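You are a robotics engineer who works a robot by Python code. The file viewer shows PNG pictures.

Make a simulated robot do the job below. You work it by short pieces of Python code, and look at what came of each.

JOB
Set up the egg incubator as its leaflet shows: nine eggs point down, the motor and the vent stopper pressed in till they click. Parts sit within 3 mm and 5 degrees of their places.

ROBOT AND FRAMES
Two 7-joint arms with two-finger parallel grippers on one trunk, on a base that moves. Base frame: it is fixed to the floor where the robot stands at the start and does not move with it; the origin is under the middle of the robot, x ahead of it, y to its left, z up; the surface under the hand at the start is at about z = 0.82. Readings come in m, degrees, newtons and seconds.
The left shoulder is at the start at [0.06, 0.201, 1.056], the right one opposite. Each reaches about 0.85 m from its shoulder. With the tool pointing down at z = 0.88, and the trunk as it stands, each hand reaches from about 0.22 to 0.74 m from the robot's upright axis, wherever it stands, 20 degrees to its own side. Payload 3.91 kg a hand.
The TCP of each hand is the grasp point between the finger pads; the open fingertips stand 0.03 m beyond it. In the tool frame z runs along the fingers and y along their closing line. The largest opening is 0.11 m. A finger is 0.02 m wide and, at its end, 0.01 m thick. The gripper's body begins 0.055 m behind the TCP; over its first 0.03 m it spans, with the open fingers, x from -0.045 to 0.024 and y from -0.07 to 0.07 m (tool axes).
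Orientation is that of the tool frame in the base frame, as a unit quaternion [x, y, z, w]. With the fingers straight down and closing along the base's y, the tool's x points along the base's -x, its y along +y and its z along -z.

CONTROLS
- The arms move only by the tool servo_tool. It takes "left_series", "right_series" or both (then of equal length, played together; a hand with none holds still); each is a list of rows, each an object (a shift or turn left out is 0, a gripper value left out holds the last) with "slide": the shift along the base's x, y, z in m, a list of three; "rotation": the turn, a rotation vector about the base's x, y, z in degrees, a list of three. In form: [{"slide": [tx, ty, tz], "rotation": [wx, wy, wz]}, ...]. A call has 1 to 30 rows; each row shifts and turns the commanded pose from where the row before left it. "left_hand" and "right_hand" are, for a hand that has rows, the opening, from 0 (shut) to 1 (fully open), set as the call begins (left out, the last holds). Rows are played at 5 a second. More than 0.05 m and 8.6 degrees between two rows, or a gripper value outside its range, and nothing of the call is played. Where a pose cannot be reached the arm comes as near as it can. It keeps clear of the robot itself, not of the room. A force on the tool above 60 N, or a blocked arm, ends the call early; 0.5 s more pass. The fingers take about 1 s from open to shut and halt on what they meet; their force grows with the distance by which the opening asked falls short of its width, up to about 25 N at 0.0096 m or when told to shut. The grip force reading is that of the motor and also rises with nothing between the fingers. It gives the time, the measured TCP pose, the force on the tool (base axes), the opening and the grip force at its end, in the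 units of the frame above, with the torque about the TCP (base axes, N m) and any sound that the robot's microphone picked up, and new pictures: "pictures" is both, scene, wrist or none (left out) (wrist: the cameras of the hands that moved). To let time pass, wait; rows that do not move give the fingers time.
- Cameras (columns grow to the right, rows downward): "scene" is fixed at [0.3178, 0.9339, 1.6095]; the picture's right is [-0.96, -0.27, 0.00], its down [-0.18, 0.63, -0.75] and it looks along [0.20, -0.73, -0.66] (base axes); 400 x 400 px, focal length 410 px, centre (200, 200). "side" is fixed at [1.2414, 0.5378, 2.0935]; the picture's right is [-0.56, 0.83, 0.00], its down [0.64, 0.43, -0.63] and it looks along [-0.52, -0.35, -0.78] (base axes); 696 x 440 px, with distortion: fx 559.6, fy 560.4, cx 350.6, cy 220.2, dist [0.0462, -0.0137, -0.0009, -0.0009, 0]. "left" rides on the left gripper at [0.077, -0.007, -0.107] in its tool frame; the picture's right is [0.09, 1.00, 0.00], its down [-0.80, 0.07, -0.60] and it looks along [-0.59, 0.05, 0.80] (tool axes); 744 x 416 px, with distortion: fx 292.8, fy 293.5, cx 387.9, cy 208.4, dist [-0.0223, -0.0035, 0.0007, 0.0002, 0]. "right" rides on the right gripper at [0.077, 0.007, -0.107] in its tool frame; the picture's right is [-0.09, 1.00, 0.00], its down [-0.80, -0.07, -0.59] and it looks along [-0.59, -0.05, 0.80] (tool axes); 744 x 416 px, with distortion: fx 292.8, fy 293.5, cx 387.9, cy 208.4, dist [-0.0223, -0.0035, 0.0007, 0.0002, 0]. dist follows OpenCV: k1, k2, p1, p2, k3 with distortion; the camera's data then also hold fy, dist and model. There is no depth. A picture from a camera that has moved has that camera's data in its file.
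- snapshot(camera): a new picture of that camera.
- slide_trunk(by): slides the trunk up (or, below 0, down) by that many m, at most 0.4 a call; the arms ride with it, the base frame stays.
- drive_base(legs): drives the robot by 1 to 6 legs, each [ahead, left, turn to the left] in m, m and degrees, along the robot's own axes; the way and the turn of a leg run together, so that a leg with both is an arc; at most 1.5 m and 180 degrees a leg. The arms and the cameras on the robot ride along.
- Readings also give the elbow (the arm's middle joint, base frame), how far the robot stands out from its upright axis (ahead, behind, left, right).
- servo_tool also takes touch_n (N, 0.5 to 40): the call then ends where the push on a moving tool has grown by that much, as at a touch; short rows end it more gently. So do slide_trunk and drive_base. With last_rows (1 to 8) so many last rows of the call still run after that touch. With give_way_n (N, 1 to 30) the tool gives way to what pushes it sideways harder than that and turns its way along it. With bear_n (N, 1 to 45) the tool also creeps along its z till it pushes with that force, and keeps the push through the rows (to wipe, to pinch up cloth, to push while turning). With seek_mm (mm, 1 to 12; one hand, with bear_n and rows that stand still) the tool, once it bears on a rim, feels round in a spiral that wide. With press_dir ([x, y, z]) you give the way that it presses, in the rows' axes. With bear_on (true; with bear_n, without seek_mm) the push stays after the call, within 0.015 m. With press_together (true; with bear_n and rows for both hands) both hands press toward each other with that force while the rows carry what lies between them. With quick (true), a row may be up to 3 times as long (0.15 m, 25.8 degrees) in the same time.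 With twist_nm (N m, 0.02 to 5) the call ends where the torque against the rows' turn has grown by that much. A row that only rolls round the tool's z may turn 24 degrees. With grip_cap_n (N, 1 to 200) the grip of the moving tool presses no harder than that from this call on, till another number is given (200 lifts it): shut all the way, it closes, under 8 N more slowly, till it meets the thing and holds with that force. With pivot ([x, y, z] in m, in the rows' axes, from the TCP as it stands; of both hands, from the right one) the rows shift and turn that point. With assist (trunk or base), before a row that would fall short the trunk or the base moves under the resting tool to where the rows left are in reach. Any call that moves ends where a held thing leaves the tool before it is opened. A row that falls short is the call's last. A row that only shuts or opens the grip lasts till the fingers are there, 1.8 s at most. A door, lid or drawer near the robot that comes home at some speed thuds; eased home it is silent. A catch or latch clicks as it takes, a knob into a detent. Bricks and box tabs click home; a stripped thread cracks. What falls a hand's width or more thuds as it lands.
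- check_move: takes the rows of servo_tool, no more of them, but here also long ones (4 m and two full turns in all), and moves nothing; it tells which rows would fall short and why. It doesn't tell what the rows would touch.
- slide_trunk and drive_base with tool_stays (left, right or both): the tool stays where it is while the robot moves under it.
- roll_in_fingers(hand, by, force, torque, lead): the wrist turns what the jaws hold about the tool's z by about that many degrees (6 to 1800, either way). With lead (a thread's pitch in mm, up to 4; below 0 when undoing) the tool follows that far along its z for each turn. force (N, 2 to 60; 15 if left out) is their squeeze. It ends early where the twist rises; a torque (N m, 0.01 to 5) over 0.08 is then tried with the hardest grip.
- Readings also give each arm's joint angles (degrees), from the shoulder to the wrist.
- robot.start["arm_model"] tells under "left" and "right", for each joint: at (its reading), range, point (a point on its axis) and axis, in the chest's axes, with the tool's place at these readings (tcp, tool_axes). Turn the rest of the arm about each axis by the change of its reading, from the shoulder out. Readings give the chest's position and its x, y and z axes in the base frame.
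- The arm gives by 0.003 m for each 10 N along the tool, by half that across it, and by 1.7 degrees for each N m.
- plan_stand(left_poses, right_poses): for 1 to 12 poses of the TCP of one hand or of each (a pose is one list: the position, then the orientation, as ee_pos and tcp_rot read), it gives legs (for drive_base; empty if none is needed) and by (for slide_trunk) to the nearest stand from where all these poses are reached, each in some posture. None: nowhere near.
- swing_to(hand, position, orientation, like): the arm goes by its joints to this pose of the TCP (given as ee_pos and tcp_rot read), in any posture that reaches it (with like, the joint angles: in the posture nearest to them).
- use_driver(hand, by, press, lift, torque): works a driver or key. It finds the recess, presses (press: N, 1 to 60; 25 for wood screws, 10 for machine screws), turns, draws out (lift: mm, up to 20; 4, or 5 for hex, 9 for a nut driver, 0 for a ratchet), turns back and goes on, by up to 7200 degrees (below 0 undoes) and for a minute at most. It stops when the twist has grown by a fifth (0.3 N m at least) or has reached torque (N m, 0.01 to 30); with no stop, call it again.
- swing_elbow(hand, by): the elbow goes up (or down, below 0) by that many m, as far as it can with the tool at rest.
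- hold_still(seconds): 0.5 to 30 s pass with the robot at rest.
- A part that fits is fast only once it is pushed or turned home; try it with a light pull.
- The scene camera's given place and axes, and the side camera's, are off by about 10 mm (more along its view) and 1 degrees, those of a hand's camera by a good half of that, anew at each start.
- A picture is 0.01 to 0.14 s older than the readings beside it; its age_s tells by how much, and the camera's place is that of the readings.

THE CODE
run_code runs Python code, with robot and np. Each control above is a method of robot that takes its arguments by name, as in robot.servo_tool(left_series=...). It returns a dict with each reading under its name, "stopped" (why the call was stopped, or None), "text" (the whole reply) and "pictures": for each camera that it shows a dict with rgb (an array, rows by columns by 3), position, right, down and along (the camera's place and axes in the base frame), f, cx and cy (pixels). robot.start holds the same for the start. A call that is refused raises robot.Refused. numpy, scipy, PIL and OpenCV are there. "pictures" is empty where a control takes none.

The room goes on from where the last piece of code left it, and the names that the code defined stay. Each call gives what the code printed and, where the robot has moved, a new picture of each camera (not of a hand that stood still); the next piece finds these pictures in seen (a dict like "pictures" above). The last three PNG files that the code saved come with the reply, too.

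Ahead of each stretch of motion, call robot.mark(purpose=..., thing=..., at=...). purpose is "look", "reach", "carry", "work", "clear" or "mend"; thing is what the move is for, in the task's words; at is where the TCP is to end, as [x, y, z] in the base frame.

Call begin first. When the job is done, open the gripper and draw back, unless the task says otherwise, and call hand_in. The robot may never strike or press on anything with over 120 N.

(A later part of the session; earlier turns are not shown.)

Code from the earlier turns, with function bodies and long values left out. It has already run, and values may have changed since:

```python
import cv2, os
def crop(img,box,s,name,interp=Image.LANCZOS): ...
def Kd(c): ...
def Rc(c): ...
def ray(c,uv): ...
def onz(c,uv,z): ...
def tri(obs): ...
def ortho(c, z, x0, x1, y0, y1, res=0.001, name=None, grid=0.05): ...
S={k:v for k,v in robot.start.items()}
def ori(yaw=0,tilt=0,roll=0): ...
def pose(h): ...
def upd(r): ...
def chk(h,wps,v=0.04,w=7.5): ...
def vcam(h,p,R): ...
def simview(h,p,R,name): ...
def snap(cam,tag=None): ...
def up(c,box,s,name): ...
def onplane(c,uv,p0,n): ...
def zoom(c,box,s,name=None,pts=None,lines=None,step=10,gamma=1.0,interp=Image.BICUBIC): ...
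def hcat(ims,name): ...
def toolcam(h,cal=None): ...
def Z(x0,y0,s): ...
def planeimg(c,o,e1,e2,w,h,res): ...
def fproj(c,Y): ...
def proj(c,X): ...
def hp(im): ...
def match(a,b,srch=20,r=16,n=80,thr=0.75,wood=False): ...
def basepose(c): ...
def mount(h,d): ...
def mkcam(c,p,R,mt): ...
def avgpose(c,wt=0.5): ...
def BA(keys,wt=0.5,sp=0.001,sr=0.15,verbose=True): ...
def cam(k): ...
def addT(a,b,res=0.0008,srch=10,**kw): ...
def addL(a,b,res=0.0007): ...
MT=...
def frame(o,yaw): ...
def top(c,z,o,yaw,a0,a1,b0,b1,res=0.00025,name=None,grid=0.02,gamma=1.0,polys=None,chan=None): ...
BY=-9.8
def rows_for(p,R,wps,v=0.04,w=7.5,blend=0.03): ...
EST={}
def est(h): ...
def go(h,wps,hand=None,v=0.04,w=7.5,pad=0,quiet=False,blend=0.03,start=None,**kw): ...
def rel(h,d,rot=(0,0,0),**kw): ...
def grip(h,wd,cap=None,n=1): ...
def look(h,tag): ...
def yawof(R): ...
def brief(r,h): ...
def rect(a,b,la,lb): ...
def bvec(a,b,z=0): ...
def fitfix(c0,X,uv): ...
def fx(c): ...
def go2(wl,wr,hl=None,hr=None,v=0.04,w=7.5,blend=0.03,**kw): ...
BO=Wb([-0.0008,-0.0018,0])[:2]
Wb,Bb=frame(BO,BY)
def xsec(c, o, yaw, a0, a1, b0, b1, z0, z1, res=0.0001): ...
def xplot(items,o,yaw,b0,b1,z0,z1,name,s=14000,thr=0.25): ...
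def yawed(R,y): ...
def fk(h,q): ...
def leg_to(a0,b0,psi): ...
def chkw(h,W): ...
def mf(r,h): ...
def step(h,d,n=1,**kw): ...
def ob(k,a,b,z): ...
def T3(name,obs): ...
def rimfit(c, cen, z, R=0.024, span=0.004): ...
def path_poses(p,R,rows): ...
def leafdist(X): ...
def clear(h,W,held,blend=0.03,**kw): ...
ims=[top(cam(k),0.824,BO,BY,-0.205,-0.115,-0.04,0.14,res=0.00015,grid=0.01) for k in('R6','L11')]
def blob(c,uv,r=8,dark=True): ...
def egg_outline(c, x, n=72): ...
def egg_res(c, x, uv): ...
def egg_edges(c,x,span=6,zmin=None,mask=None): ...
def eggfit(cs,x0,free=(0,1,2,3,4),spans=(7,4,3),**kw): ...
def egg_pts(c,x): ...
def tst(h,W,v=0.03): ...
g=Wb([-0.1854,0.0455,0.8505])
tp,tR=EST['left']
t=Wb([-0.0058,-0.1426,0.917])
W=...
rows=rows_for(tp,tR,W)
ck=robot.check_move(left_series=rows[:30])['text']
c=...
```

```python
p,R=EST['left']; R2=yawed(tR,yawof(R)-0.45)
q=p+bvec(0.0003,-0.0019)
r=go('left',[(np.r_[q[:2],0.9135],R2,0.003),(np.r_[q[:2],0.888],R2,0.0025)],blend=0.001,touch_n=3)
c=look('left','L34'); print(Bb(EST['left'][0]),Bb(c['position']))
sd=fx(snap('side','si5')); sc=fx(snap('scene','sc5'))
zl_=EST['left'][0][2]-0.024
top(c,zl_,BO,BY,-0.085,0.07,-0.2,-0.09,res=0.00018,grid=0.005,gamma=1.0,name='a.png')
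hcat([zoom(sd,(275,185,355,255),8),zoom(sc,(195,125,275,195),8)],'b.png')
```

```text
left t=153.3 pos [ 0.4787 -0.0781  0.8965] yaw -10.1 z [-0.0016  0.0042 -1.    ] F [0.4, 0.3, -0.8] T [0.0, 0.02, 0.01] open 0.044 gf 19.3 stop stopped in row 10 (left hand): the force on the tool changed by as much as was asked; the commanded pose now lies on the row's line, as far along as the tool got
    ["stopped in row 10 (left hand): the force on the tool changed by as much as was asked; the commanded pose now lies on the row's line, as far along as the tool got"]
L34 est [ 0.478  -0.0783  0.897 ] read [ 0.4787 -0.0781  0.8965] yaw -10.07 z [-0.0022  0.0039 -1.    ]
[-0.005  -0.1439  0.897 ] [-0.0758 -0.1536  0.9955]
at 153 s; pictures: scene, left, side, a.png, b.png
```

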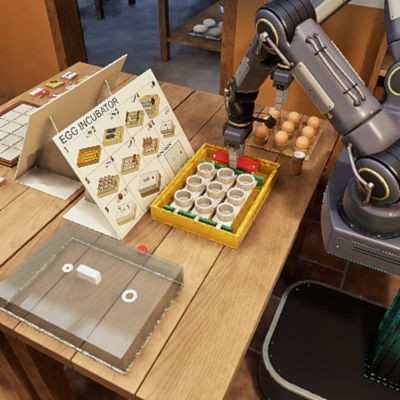

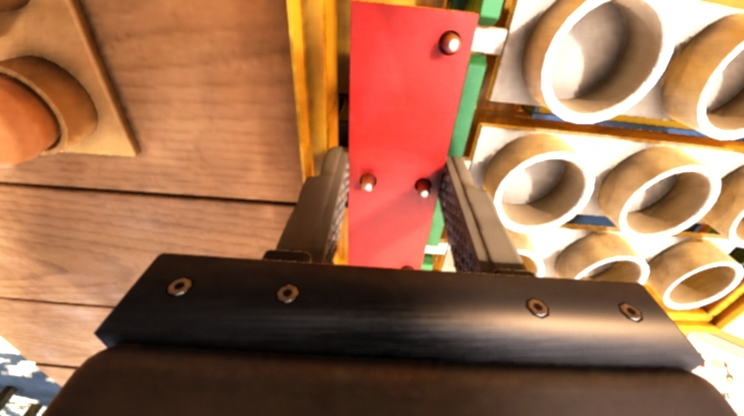

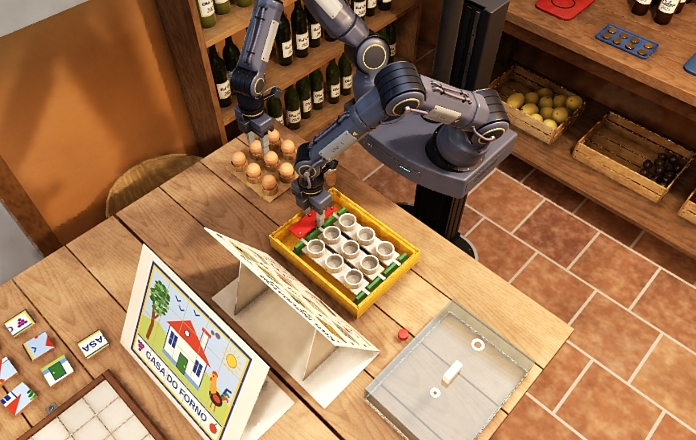

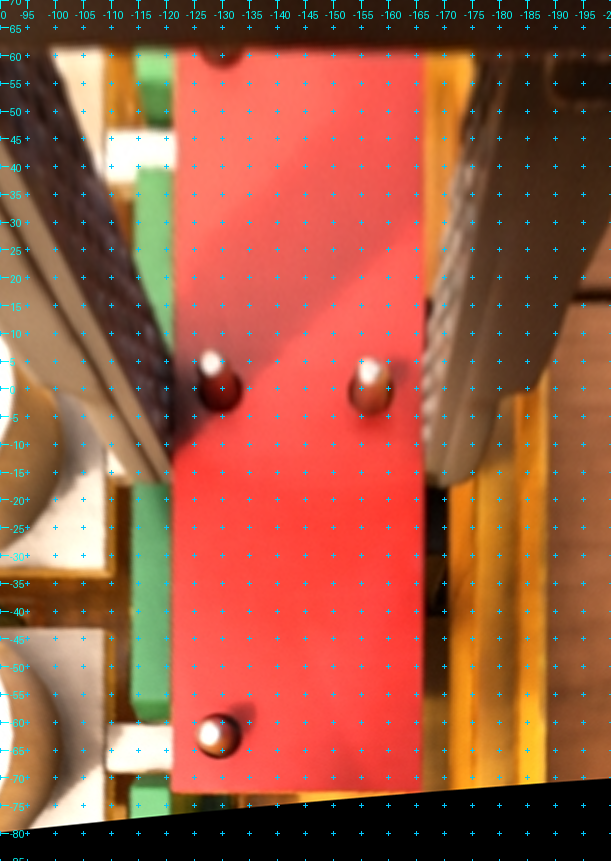

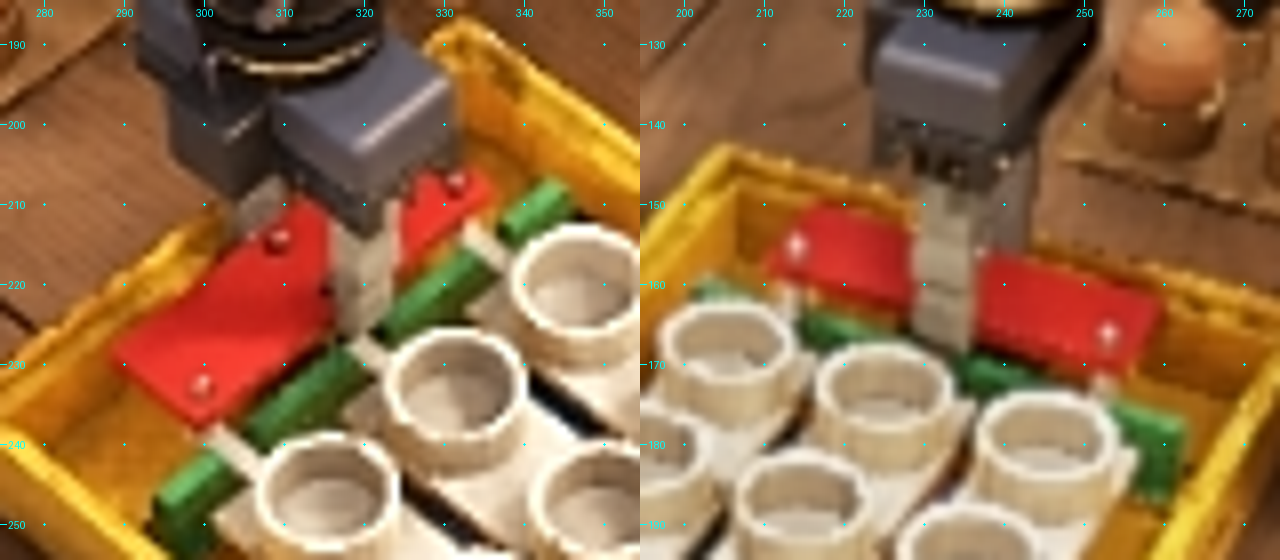

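```python
p,R=EST['left']
r=rel('left',[0,0,-0.002],v=0.002)
robot.mark(purpose='clear',thing='link',at=(p+[0,0,0.06]).tolist())
r=grip('left',0.053)
r=go('left',[(p+[0,0,0.025],R,0.015),(p+bvec(-0.015,0.01,0.07),R,0.03)],blend=0.01)
c=look('left','L35')
top(c,0.869,BO,BY,-0.1,0.1,-0.2,-0.04,res=0.0002,grid=0.01,gamma=1.0,name='a.png')
g=Wb([-0.012,-0.4135,0.881])
robot.mark(purpose='reach',thing='egg 1',at=g.tolist())
p,R=est('left')
r=go2([(Wb([0.0,0.1,1.0]),ori(-10),0.045),(Wb([0.09,0.418,1.0]),ori(-10),0.045)],[(g+[0,0,0.05],ori(BY),0.01)],hl=0.04,hr=0.056,blend=0.06)
look('left','L36'); c=look('right','R33')
def egg_at(c,q,zeq=0.862,free=(0,1),**kw):
    x,e,n_=eggfit([c],[q[0],q[1],zeq,0.0213,0.0245,0.034],free=free,**kw); return x,e,n_
x,e,n_=egg_at(c,g); print(Bb(x[:3]),e,n_)
zoom(c,(270,0,520,260),3.5,'b.png',pts=egg_pts(c,x),step=0)
```

```text
left t=154.0 pos [ 0.4789 -0.0783  0.8963] yaw -10.2 z [ 0.0004  0.004  -1.    ] F [-1.5, -0.9, 3.5] T [-0.08, -0.07, -0.01] open 0.044 gf 19.7 stop None
left t=155.2 pos [ 0.4792 -0.0797  0.8956] yaw -10.2 z [-0.0035  0.0063 -1.    ] F [-0.6, -0.4, 0.1] T [0.0, 0.03, 0.02] open 0.0531 gf 0.2 stop None
left t=156.4 pos [ 0.4644 -0.0649  0.9655] yaw -10.3 z [-0.0034  0.0063 -1.    ] F [0.6, -0.2, -1.0] T [0.0, 0.02, -0.04] open 0.0531 gf 0.1 stop None
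L35 est [ 0.4641 -0.0648  0.9653] read [ 0.4644 -0.0649  0.9655] yaw -10.27 z [-0.0033  0.0058 -1.    ]
left t=159.5 pos [0.6687 0.4591 1.    ] yaw -10.0 z [ 0.0038 -0.0023 -1.    ] F [-0.6, -0.4, 0.3] T [0.0, -0.01, 0.0] open 0.0401 gf 0.0 stop None
right t=159.5 pos [ 0.4252 -0.3416  0.9306] yaw -9.5 z [-0.0022 -0.0018 -1.    ] F [0.0, 0.1, 0.4] T [0.0, -0.02, 0.02] open 0.0562 gf 0.1 stop None
L36 est [0.6678 0.4593 1.0002] read [0.6687 0.4591 1.    ] yaw -9.99 z [ 0.0027 -0.0025 -1.    ]
R33 est [ 0.4246 -0.3411  0.9313] read [ 0.4252 -0.3416  0.9306] yaw -9.57 z [-0.0014 -0.0017 -1.    ]
[-0.0129 -0.4139  0.862 ] 0.24972636108689705 54
at 159 s; pictures: scene, right, left, side, a.png, b.png
```

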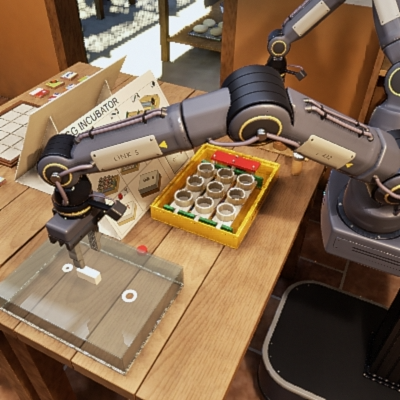

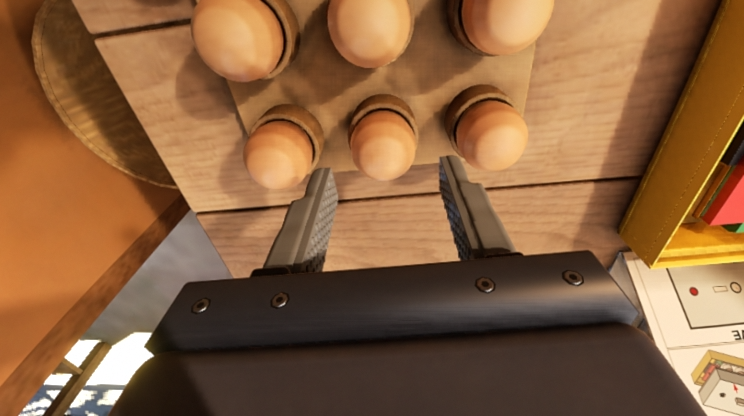

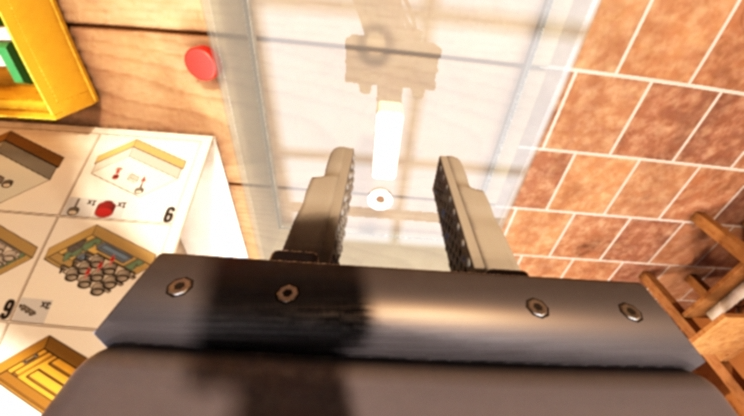

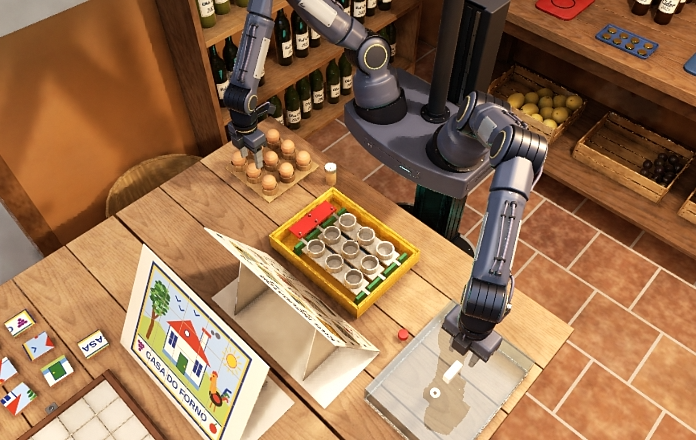

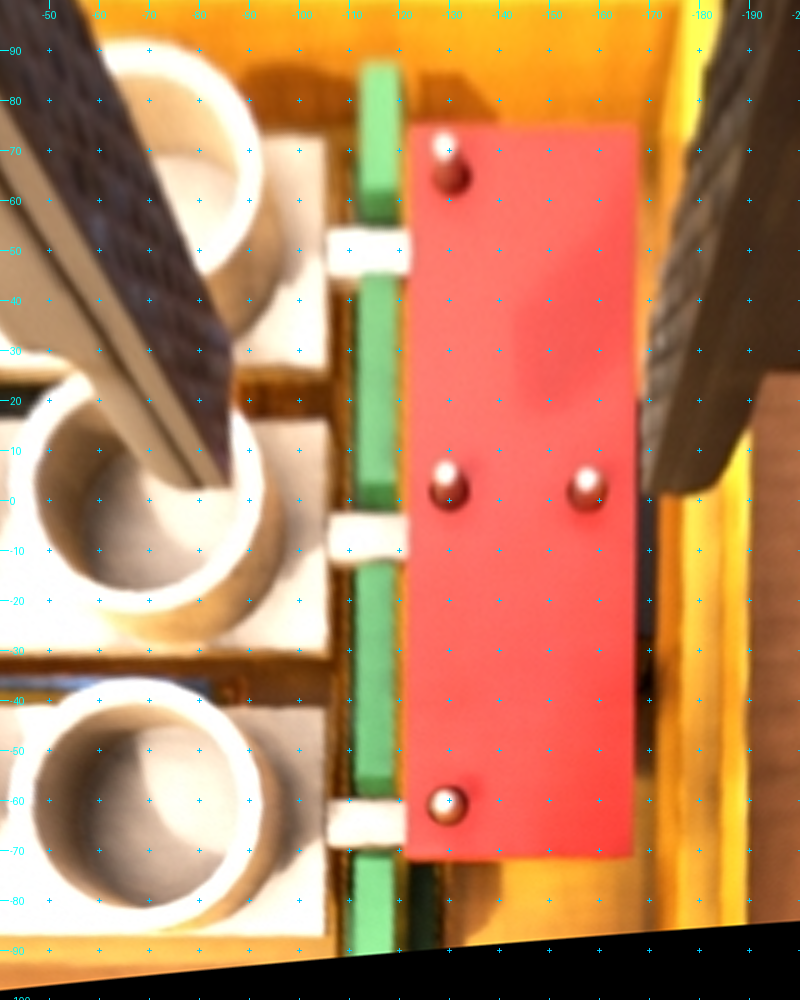

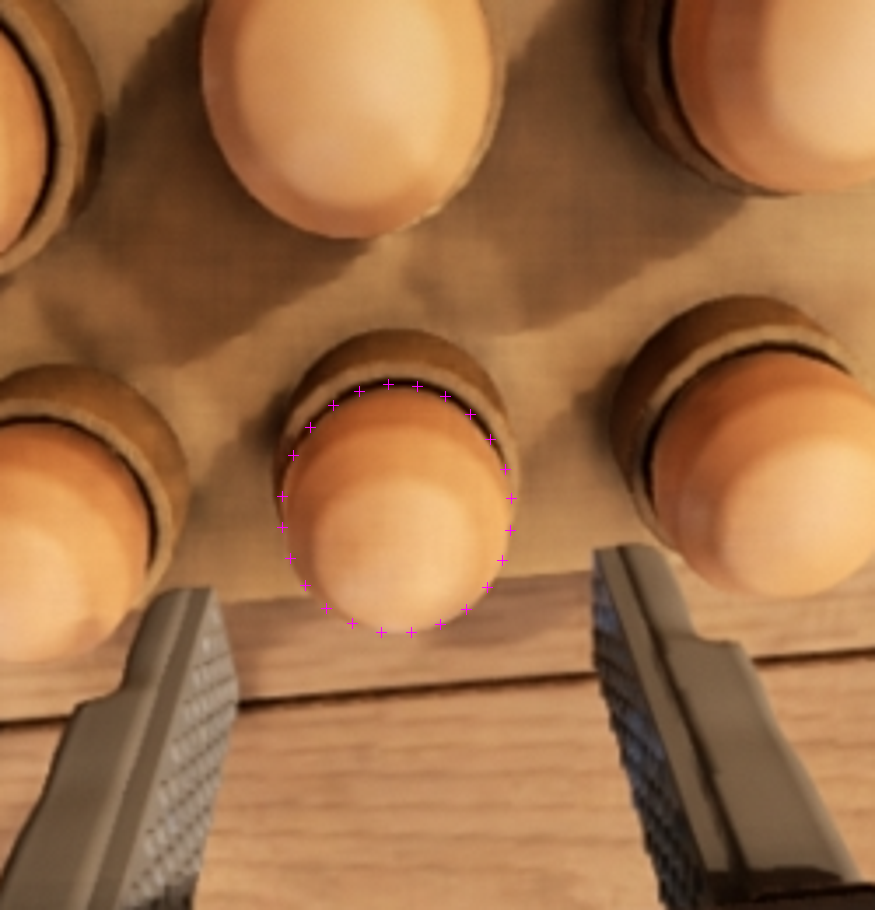

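```python
def gmask(h,wd):
    tc=toolcam(h,MT[h]); m=np.ones((416,744),np.uint8)
    for s in(-1,1):
        for (y1,z0,z1,xx) in((0.011,-0.06,0.031,0.011),(0.016,-0.06,0.004,0.011),(0.02,-0.06,-0.036,0.016)):
            uv=proj(tc,[[x,s*(wd/2+y),z] for x in(-xx,xx) for y in(-0.001,y1) for z in(z0,z1)]); cv2.fillConvexPoly(m,cv2.convexHull(np.int32(uv)),0)
    body={'left':[(155,250),(645,279),(744,416),(20,416),(92,330)],'right':[(183,279),(597,247),(645,315),(730,416),(90,416),(140,345)]}[h]
    cv2.fillPoly(m,[np.int32(body)],0); return m
def eggmask(c,x,m,grow=3):
    uv=egg_pts(c,x); e=np.zeros_like(m); cv2.fillConvexPoly(e,cv2.convexHull(np.int32(uv)),1); m[cv2.dilate(e,np.ones((2*grow+1,)*2,np.uint8))>0]=0; return m
def cupfit(c,cups,m,z=0.873,rng=0.005):
    g=cv2.GaussianBlur(np.log(c['rgb'].astype(np.float32).mean(2)+15),(0,0),0.6); th=np.linspace(0,2*np.pi,60,endpoint=False); U=np.c_[np.cos(th),np.sin(th),0*th]
    C=np.concatenate([np.r_[q[:2],z]+0*U for q in cups]); UU=np.concatenate([U]*len(cups))
    uv=np.round(proj(c,C+0.0225*UU)).astype(int); mm=cv2.erode(m,np.ones((9,9),np.uint8),borderValue=0)
    ok=(uv[:,0]>0)&(uv[:,0]<744)&(uv[:,1]>0)&(uv[:,1]<416); ok[ok]=mm[uv[ok,1],uv[ok,0]]>0; C,UU=C[ok],UU[ok]
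    def I(X): q=proj(c,X).astype(np.float32); return cv2.remap(g,q[None,:,0],q[None,:,1],cv2.INTER_LINEAR)[0]
    def sc(d):
        D=C+[d[0],d[1],0]; return np.mean(np.minimum(np.abs(I(D+0.0238*UU)-I(D+0.0252*UU)),0.15)+np.minimum(np.abs(I(D+0.0212*UU)-I(D+0.0198*UU)),0.15))
    best=np.zeros(2)
    for r_,st in((rng,0.0005),(0.0006,0.00015)):
        G=[best+[i,j] for i in np.arange(-r_,r_+1e-9,st) for j in np.arange(-r_,r_+1e-9,st)]; s=[sc(d) for d in G]; best=G[int(np.argmax(s))]
    return np.r_[best,0],max(s),ok.sum()
CUP={(i,j):Wb([[-0.0633,-0.0009,0.0613][i]+0.0003*j,-0.0677+0.07*j,0]) for i in range(3) for j in range(3)}
PLACED=[]
def circ(q,z,R=0.0245): return np.array([[q[0]+R*np.cos(u),q[1]+R*np.sin(u),z] for u in np.linspace(0,2*np.pi,16,endpoint=False)])
def pick_egg(name,q,tag):
    g=np.r_[q[:2],0.881]
    r=go('right',[(g+[0,0,0.03],ori(BY)),(g,ori(BY),0.015)],v=0.02,blend=0.01,quiet=True)
    c=look('right',tag+'a'); x,e,n_=egg_at(c,g,mask=gmask('right',S['right_opening'])); off=frame(EST['right'][0],BY)[1](x[:3]); print('egg off',off,e,n_)
    if r.get('stopped') or np.abs(off[:2]).max()>0.004: raise Exception('egg not between the fingers')
    r=grip('right',0,cap=8)
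    if not 0.037<S['right_opening']<0.046: raise Exception('grip')
    c=look('right',tag+'b'); p,R=EST['right']; x,e,n_=egg_at(c,p,mask=gmask('right',S['right_opening']))
    return R.inv().apply(x[:3]-p),p,R
def carry_egg(name,hold,key,tag):
    p,R=EST['right']; t=CUP[key]-R.apply(hold); t[2]=0.937; ta=Bb(t)
    robot.mark(purpose='carry',thing=name,at=[t[0],t[1],0.908])
    r=go('right',[(p+[0,0,0.085],R,0.025),(Wb([ta[0],min(ta[1]-0.08,-0.15),0.968]),R,0.045),(t+[0,0,0.026],R,0.04),(t,R,0.015)],blend=0.025)
    c=look('right',tag+'c'); p,R2=EST['right']; m=gmask('right',S['right_opening']); X=p+R2.apply(hold)
    x,e,n_=egg_at(c,X,zeq=X[2],mask=m,spans=(4,3)); print('in hand',hold*1e3,'now',R2.inv().apply(x[:3]-p)*1e3,e,n_)
    m=eggmask(c,x,m)
    for k in PLACED: m=eggmask(c,[*CUP[k][:2],ZEQ,0.0213,0.0245,0.034],m,5)
    nb=[k for k in CUP if abs(k[0]-key[0])<=1 and abs(k[1]-key[1])<=1]
    d,s,n_=cupfit(c,[CUP[k] for k in nb],m); d1,s1,n1=cupfit(c,[CUP[key]+d],m,rng=0.002)
    print('cups',d*1e3,round(s,3),n_,'own',d1*1e3,round(s1,3),n1)
    err=CUP[key]+d-x[:3]; err[2]=0; print('correction',err*1e3)
    zoom(c,(200,0,570,270),3,'a.png',pts=np.concatenate([egg_pts(c,x)]+[proj(c,circ(CUP[k]+d,0.873)) for k in nb]),step=0,gamma=0.7)
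    return err
ZEQ=0.889
hold,p,R=pick_egg('egg 1',x,'E1')
err=carry_egg('egg 1',hold,(2,2),'E1')
sd=fx(snap('side','si6')); sc=fx(snap('scene','sc6')); u=proj(sd,EST['right'][0])[0]; v=proj(sc,EST['right'][0])[0]
hcat([zoom(sd,(u[0]-35,u[1]-20,u[0]+35,u[1]+45),9,step=0),zoom(sc,(v[0]-35,v[1]-20,v[0]+35,v[1]+45),9,step=0)],'b.png')
```

```text
E1a est [ 0.4249 -0.342   0.8811] read [ 0.4249 -0.3419  0.8806] yaw -10.15 z [-0.0032 -0.0019 -1.    ]
egg off [-0.0004 -0.0009  0.862 ] 0.20679361864975043 48
right t=162.2 pos [ 0.4252 -0.342   0.8818] yaw -10.1 z [-0.0022 -0.0018 -1.    ] F [-0.8, -0.2, 1.7] T [0.02, 0.05, 0.0] open 0.0428 gf 6.6 stop None
E1b est [ 0.425  -0.3425  0.8814] read [ 0.4252 -0.342   0.8818] yaw -10.11 z [-0.002  -0.0013 -1.    ]
right t=166.2 pos [0.5796 0.1241 0.9347] yaw -10.1 z [-0.0023 -0.0038 -1.    ] F [0.5, -0.3, -0.4] T [-0.01, 0.01, 0.0] open 0.0428 gf 6.7 stop None
E1c est [0.58   0.1239 0.9349] read [0.5796 0.1241 0.9347] yaw -10.12 z [-0.003  -0.0028 -1.    ]
in hand [ 0.1661 -0.0471 19.4374] now [-0.3225 -0.167  19.4366] 0.22337865114888938 33
cups [ 1.15 -1.    0.  ] 0.265 189 own [-1.15 -0.8   0.  ] 0.204 23
correction [ 1.6317 -1.2599  0.    ]
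at 166 s; pictures: scene, right, side, a.png, b.png
```

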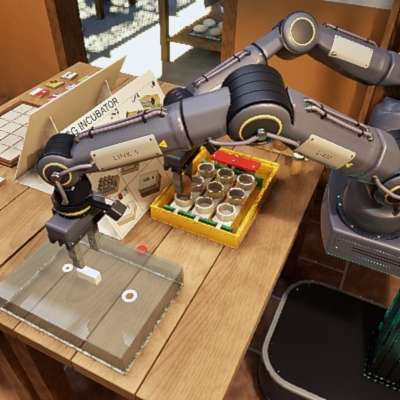

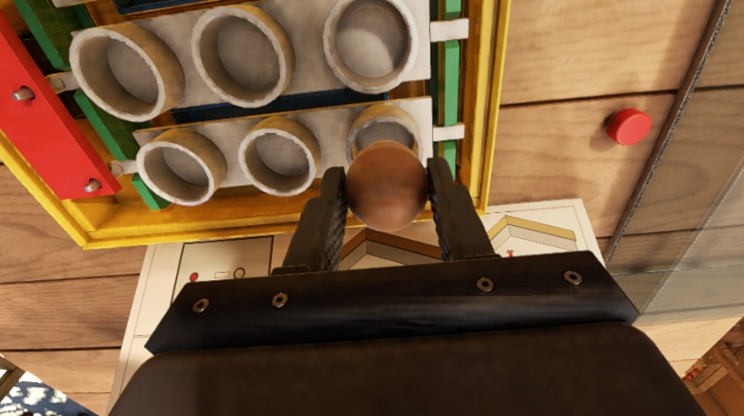

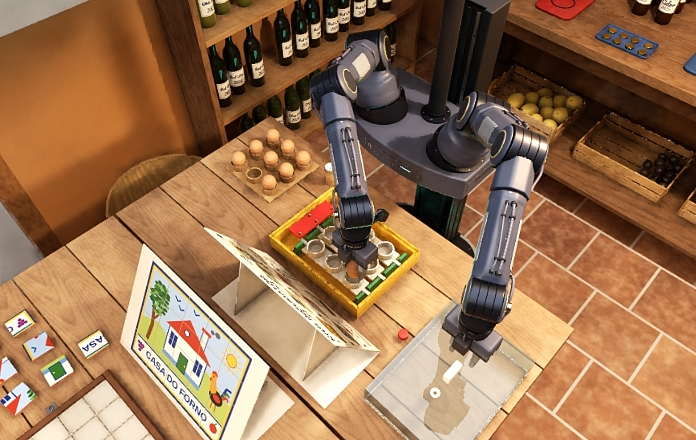

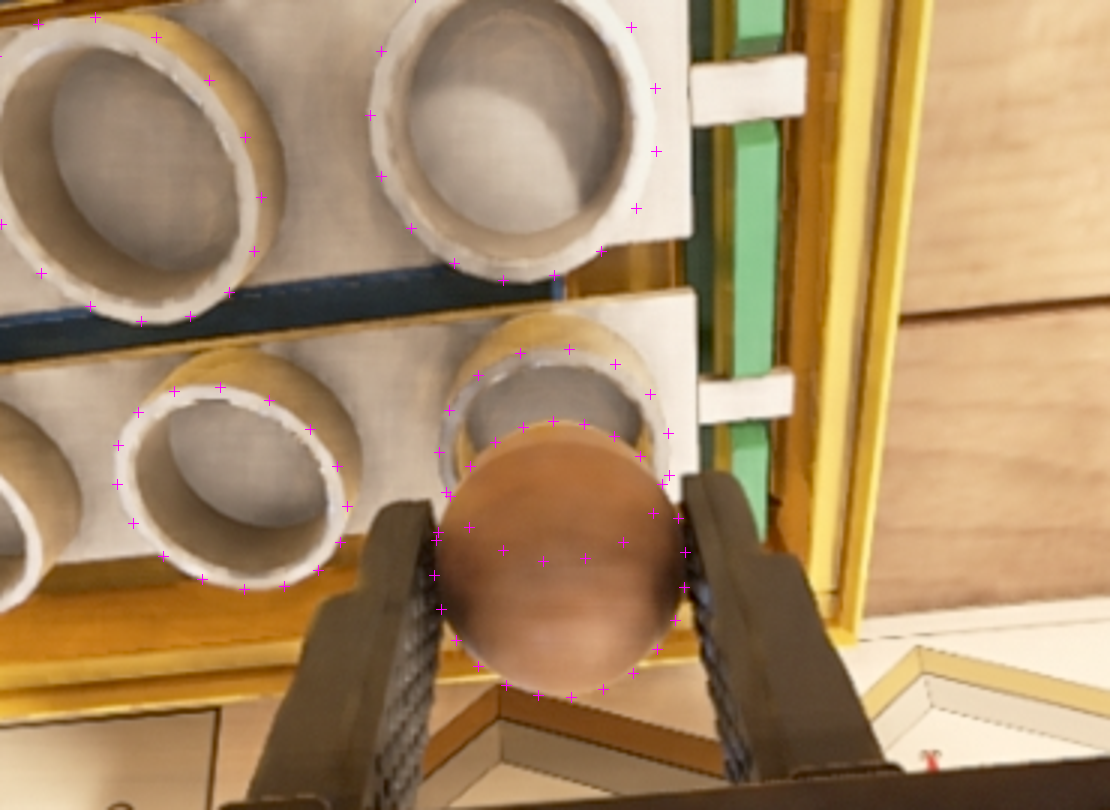

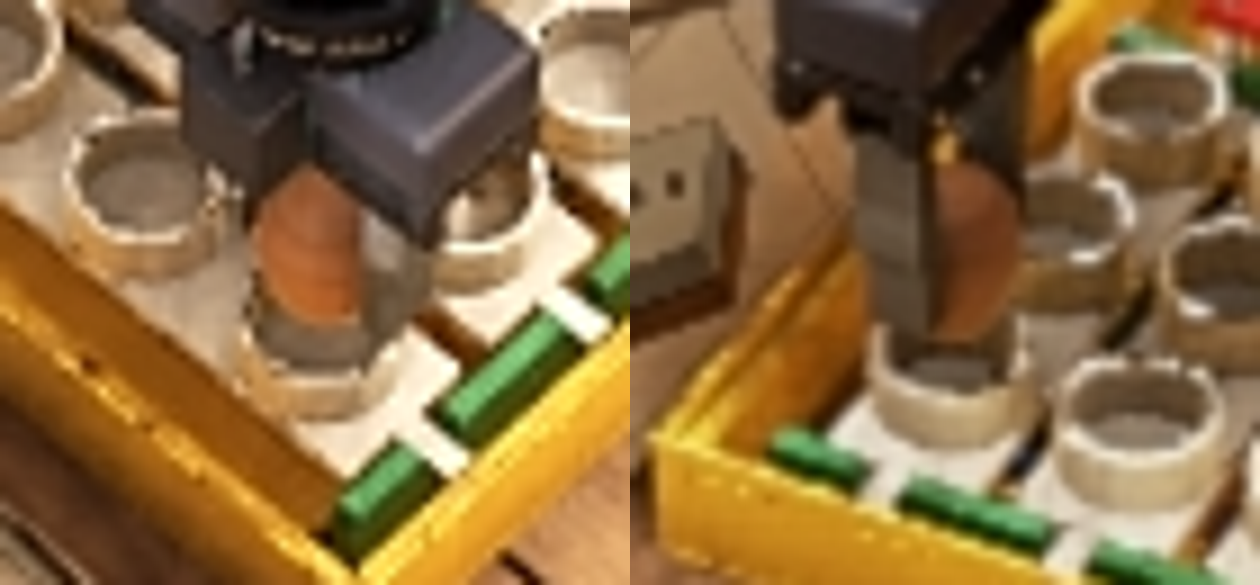

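```python
for k,wd in(('E1c',0.0428),('L28',0.052),('L33',0.044),('L35',0.053),('R26',0.066)):
    c=cam(k); m=gmask(c['cam'],wd)
    if k=='E1c': m=eggmask(c,[*(EST['right'][0]+EST['right'][1].apply(hold)),0.0213,0.0245,0.034],m)
    out={}
    for kk in CUP:
        if k=='R26' and kk[0]!=1: continue
        try: d,s,n_=cupfit(c,[CUP[kk]],m,rng=0.0035)
        except Exception: continue
        if n_>20: out[kk]=(np.round(Bb(CUP[kk]+d)[:2]*1e3-Bb(CUP[kk])[:2]*1e3,1).tolist(),int(n_))
    print(k,out)
WD={'R1':0.0625,'R2':0.0625,'R7':0.0636,'R8':0.0286,'R19':0.028,'R20':0.066,'R21':0.066,'R22':0.066,'R32':0.052,'R33':0.056,'R18':0.028,'ri0':0.11}
def hyp(q,zeq,c1,c2):
    es=[]
    for k,wd in WD.items():
        c=cam(k); u=proj(c,[[q[0],q[1],0.87]])[0]; m=gmask('right',wd)
        if not(20<u[0]<724 and 15<u[1]<330) or not m[int(u[1]),int(u[0])] or Rc(c)[2]@(np.r_[q[:2],0.87]-c['position'])<0.05: continue
        x,e,n_=eggfit([c],[q[0],q[1],zeq,0.0213,c1,c2],free=(0,1),mask=m,zmin=0.853)
        if n_>25 and np.linalg.norm(x[:2]-q[:2])<0.01: es.append((e,x[:2],c['position'][:2]))
    P_=np.array([a[1] for a in es]); return round(float(np.median([a[0] for a in es])),2),round(float(np.median(np.linalg.norm(P_-np.median(P_,0),axis=1))*1e3),2),len(es)
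EGG={(i,j):Wb([-0.0123-0.0698*i,-0.3443-0.0695*j,0]) for i in range(3) for j in range(3)}
import warnings; warnings.simplefilter('ignore')
for k,q in EGG.items(): print(k,'down',hyp(q,0.862,0.0245,0.034),'up',hyp(q,0.8535,0.034,0.0245))
```

```text
E1c {(1, 0): ([1.1, -1.3], 60), (1, 1): ([2.0, -0.8], 60), (1, 2): ([1.5, -1.6], 45), (2, 0): ([1.0, -0.5], 60), (2, 1): ([0.5, -0.7], 58), (2, 2): ([0.3, -1.8], 26)}
L28 {(0, 0): ([-0.1, 0.5], 60), (0, 1): ([0.1, 0.4], 60), (1, 0): ([-0.3, 0.5], 35), (2, 0): ([-0.5, 0.8], 60), (2, 1): ([-0.5, 0.7], 36)}
L33 {(0, 0): ([1.6, -0.4], 46), (0, 1): ([1.8, -0.5], 38), (1, 0): ([1.4, -0.3], 48), (1, 1): ([1.6, -0.2], 60), (1, 2): ([1.4, -0.4], 28), (2, 1): ([1.0, 0.2], 35), (2, 2): ([0.6, 0.1], 50)}
L35 {(0, 0): ([1.5, -0.6], 60), (0, 1): ([1.8, -0.7], 60), (0, 2): ([1.8, -0.9], 45), (1, 0): ([1.4, -0.8], 35), (1, 1): ([1.2, -0.8], 60), (1, 2): ([1.3, -1.0], 60), (2, 1): ([0.9, -0.5], 29), (2, 2): ([0.8, -0.7], 60)}
R26 {(1, 0): ([0.8, -0.7], 60), (1, 1): ([0.8, -0.5], 38)}
(0, 0) down (0.12, 0.88, 8) up (0.43, 1.92, 8)
(0, 1) down (0.22, 1.08, 9) up (0.36, 1.12, 9)
(0, 2) down (0.31, 0.6, 6) up (0.37, 1.34, 6)
(1, 0) down (0.05, 1.52, 9) up (0.31, 1.43, 8)
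(1, 1) down (0.21, 1.15, 9) up (0.35, 1.58, 8)
(1, 2) down (0.04, 0.94, 7) up (0.35, 1.71, 7)
(2, 0) down (0.16, 0.32, 2) up (0.42, 0.68, 2)
(2, 1) down (0.07, 0.53, 3) up (0.51, 0.71, 3)
(2, 2) down (0.03, 0.59, 4) up (0.37, 0.73, 3)
at 166 s; pictures: none, as the robot has not moved
```

```python
err=err+bvec(-0.0008,-0.0004)
CUP={(i,j):Wb([[-0.0621,0.0002,0.0617][i]+0.0003*j,[-0.0685,-0.0685,-0.0682][i]+0.0699*j,0]) for i in range(3) for j in range(3)}
p,R=EST['right']; q=p+err
r=go('right',[(np.r_[q[:2],0.922],R,0.006),(np.r_[q[:2],0.902],R,0.003)],blend=0.003,touch_n=2.2)
c=look('right','E1d'); p,R=EST['right']; X=p+R.apply(hold); m=gmask('right',S['right_opening'])
x,e,n_=egg_at(c,X,zeq=X[2],mask=m,spans=(4,3)); print(R.inv().apply(x[:3]-p)*1e3,e)
d,s,n_=cupfit(c,[CUP[k] for k in((1,1),(1,2),(2,1),(2,2))],eggmask(c,x,m)); print(Bb(x[:3])-Bb(CUP[2,2]+d))
zoom(c,(270,60,510,270),4,'a.png',gamma=0.6,step=0)
```

```text
right t=168.6 pos [0.5815 0.1218 0.907 ] yaw -10.1 z [-0.0022 -0.0018 -1.    ] F [0.2, -1.3, -0.8] T [-0.03, 0.0, -0.02] open 0.0428 gf 7.0 stop stopped in row 9 (right hand): the force on the tool changed by as much as was asked; the commanded pose now lies on the row's line, as far along as the tool got
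    ["stopped in row 9 (right hand): the force on the tool changed by as much as was asked; the commanded pose now lies on the row's line, as far along as the tool got"]
E1d est [0.5811 0.1224 0.9076] read [0.5815 0.1218 0.907 ] yaw -10.08 z [-0.0015 -0.0026 -1.    ]
[-0.2633 -0.1783 19.4373] 0.20806206984372067
[-0.0007  0.0001  0.8882]
at 169 s; pictures: scene, right, side, a.png
```

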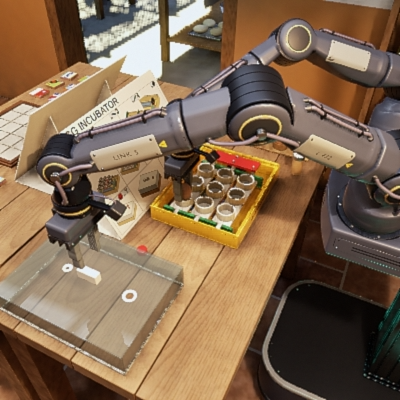

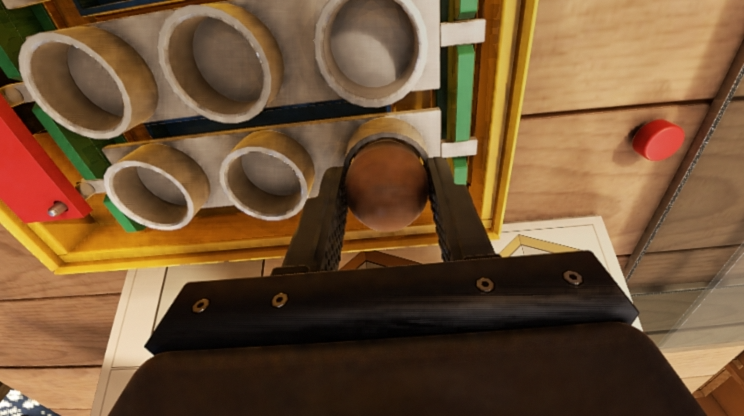

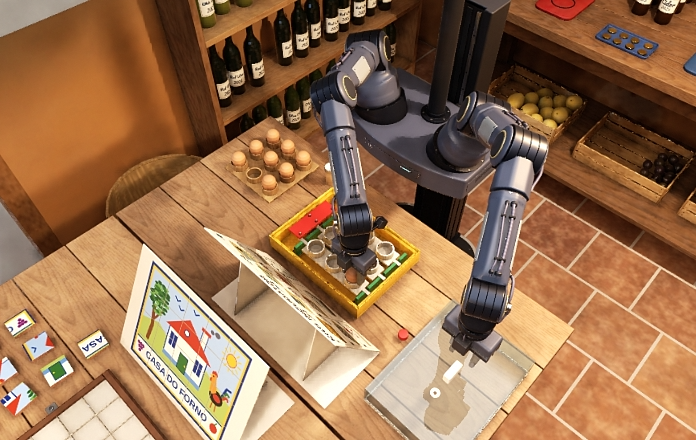

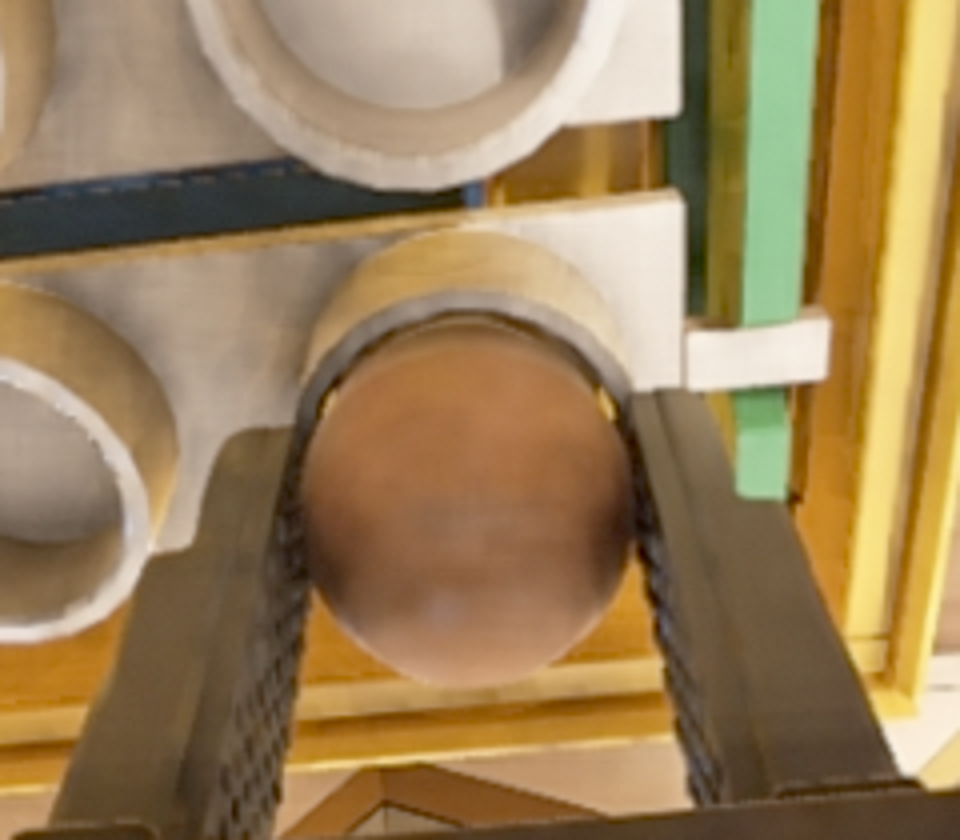

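```python
def release_egg(name,key,tag):
    p,R=EST['right']
    robot.mark(purpose='clear',thing=name,at=(p+[0,0,0.06]).tolist())
    r=grip('right',0.054)
    c=look('right',tag+'e'); m=gmask('right',S['right_opening'])
    x,e,n_=egg_at(c,CUP[key],zeq=ZEQ,mask=m,spans=(5,3)); m=eggmask(c,x,m)
    for k in PLACED: m=eggmask(c,[*CUP[k][:2],ZEQ,0.0213,0.0245,0.034],m,5)
    nb=[k for k in CUP if abs(k[0]-key[0])<=1 and abs(k[1]-key[1])<=1]
    d,s,n1=cupfit(c,[CUP[k] for k in nb],m); print('after release: egg - cup (mm)',(Bb(x[:3])-Bb(CUP[key]+d))[:2]*1e3,e,n_,round(s,2),n1)
    PLACED.append(key)
    return zoom(c,(270,60,510,270),2.5,gamma=0.6,step=0,pts=egg_pts(c,x))
def to_egg(name,ek,tag):
    p,R=EST['right']; g=np.r_[EGG[ek][:2],0.881]; pa=Bb(p); ga=Bb(g)
    robot.mark(purpose='reach',thing=name,at=g.tolist())
    r=go('right',[(p+[0,0,0.062],R,0.025),(Wb([ga[0],ga[1]+0.03,0.962]),ori(BY),0.047),(g+[0,0,0.05],ori(BY),0.03)],blend=0.02)
    c=look('right',tag); x,e,n_=egg_at(c,g,mask=gmask('right',S['right_opening'])); print('egg',Bb(x[:3]),'shift',(x[:2]-g[:2])*1e3,e,n_)
    if np.linalg.norm(x[:2]-g[:2])>0.005 or e>0.6: raise Exception('egg is not where expected')
    return x
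ZEQ=0.887
im=release_egg('egg 1',(2,2),'E1'); im.save('a.png')
x=to_egg('egg 2',(0,0),'E2')
```

```text
right t=169.4 pos [0.5824 0.1216 0.9071] yaw -10.1 z [-0.0023 -0.0038 -1.    ] F [0.4, 0.3, 0.7] T [0.04, 0.01, 0.02] open 0.0536 gf 0.2 stop None
E1e est [0.5817 0.1222 0.9074] read [0.5824 0.1216 0.9071] yaw -10.13 z [-0.0026 -0.0036 -1.    ]
after release: egg - cup (mm) [-0.1487 -0.7374] 0.22330446950865762 52 0.28 147
right t=172.3 pos [ 0.4346 -0.274   0.93  ] yaw -9.3 z [ 0.0022  0.0018 -1.    ] F [0.3, 0.1, -0.8] T [-0.01, 0.01, 0.02] open 0.0536 gf 0.2 stop None
E2 est [ 0.4341 -0.2738  0.9306] read [ 0.4346 -0.274   0.93  ] yaw -9.36 z [ 0.0027  0.0029 -1.    ]
egg [-0.0133 -0.3432  0.862 ] shift [-0.7743  1.2807] 0.2679199205326701 53
at 172 s; pictures: scene, right, side, a.png
```

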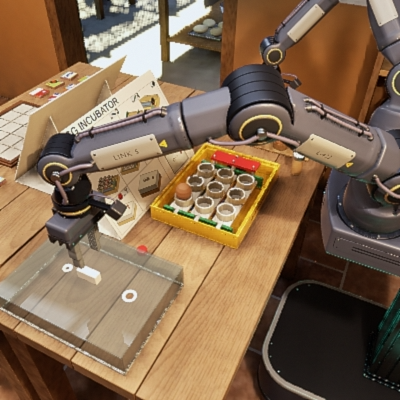

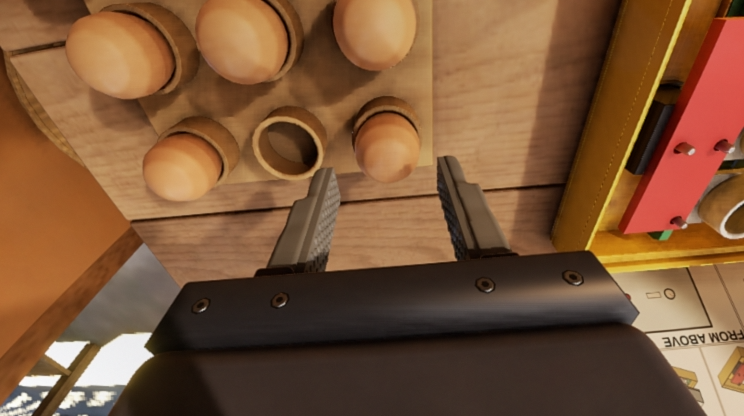

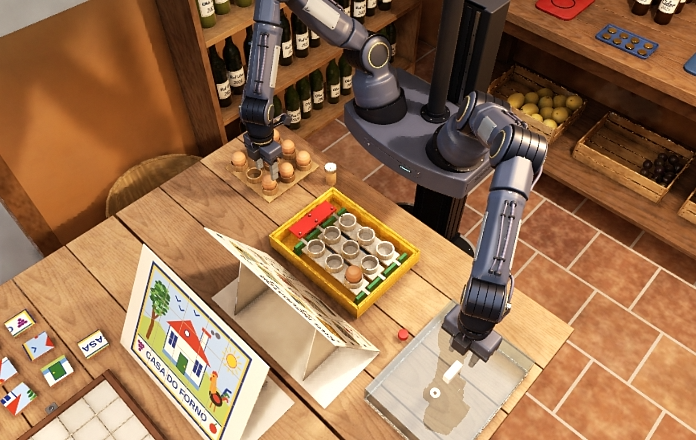

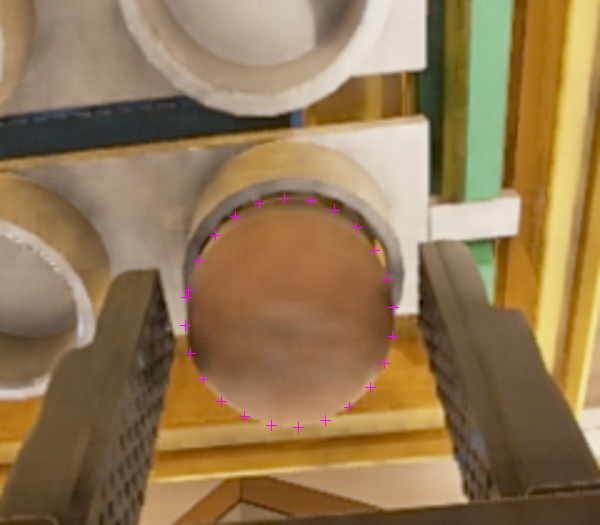

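```python
def seat_egg(hold,key,err,tag):
    if np.linalg.norm(err)>0.005: raise Exception('large correction')
    p,R=EST['right']; q=p+err
    r=go('right',[(np.r_[q[:2],0.920],R,0.007),(np.r_[q[:2],0.903],R,0.003)],blend=0.003,touch_n=2.2,quiet=True)
    c=look('right',tag+'d'); p,R=EST['right']; X=p+R.apply(hold); print('seat z eq %.4f'%X[2],'F',S['right_wrist_force'],bool(r.get('stopped')),[l for l in r['text'].split('\n') if 'heard' in l])
    if X[2]>0.8905: raise Exception('egg stopped high')
def do_egg(n,x,key,nxt):
    name='egg %d'%n; tag='E%d'%n
    hold,p,R=pick_egg(name,x,tag); globals()['hold']=hold
    err=carry_egg(name,hold,key,tag); globals()['err']=err
    seat_egg(hold,key,err,tag)
    im=release_egg(name,key,tag); ims.append(im)
    if nxt is not None: return to_egg('egg %d'%(n+1),nxt,'E%d'%(n+1))
ims=[]
x=do_egg(2,x,(1,2),(0,2)); hcat(ims,'b.png')
```

```text
E2a est [ 0.4375 -0.2749  0.8818] read [ 0.4382 -0.2746  0.8815] yaw -10.05 z [ 0.0026  0.0018 -1.    ]
egg off [-0.001   0.0005  0.862 ] 0.2006210291622806 50
right t=174.7 pos [ 0.4382 -0.2744  0.8817] yaw -10.0 z [ 0.  0. -1.] F [-0.1, -0.7, 1.2] T [0.0, -0.02, 0.03] open 0.0425 gf 6.2 stop None
E2b est [ 0.4382 -0.2739  0.8823] read [ 0.4382 -0.2744  0.8817] yaw -9.98 z [-0.0007 -0.0005 -1.    ]
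right t=178.1 pos [0.5207 0.1319 0.9352] yaw -10.0 z [-0.0022 -0.0018 -1.    ] F [0.2, -0.2, -0.8] T [0.02, -0.01, 0.03] open 0.0425 gf 6.6 stop None
E2c est [0.5203 0.1325 0.9355] read [0.5207 0.1319 0.9352] yaw -10.02 z [-0.0021 -0.0023 -1.    ]
in hand [ 0.7852 -0.1779 20.2611] now [ 0.3679 -0.0616 20.2601] 0.21359058728031283 33
cups [ 1.  -0.7  0. ] 0.272 203 own [-0.   0.5  0. ] 0.228 24
correction [ 1.3996 -0.4348  0.    ]
E2d est [0.522  0.1323 0.9077] read [0.522  0.1321 0.9075] yaw -10.01 z [-0.0012 -0.0012 -1.    ]
seat z eq 0.8874 F [-0.4, -0.3, -0.7] True []
right t=181.2 pos [0.5216 0.1322 0.9077] yaw -10.0 z [-0.0022 -0.0018 -1.    ] F [-0.1, -0.3, 0.1] T [-0.01, -0.03, 0.02] open 0.0537 gf 0.1 stop None
E2e est [0.5217 0.1324 0.9079] read [0.5216 0.1322 0.9077] yaw -10.01 z [-0.0028 -0.0024 -1.    ]
after release: egg - cup (mm) [ 0.6051 -0.1001] 0.2304159814217334 49 0.28 146
right t=184.8 pos [ 0.412  -0.4125  0.9303] yaw -9.9 z [ 0.002  -0.0002 -1.    ] F [-0.3, 0.1, 0.0] T [-0.01, 0.0, 0.03] open 0.0537 gf 0.0 stop None
E3 est [ 0.4122 -0.4118  0.9305] read [ 0.412  -0.4125  0.9303] yaw -9.92 z [ 0.0016  0.0017 -1.    ]
egg [-0.0135 -0.4837  0.862 ] shift [-1.2449 -0.1946] 0.30226029471284815 54
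at 185 s; pictures: scene, right, side, a.png, b.png
```

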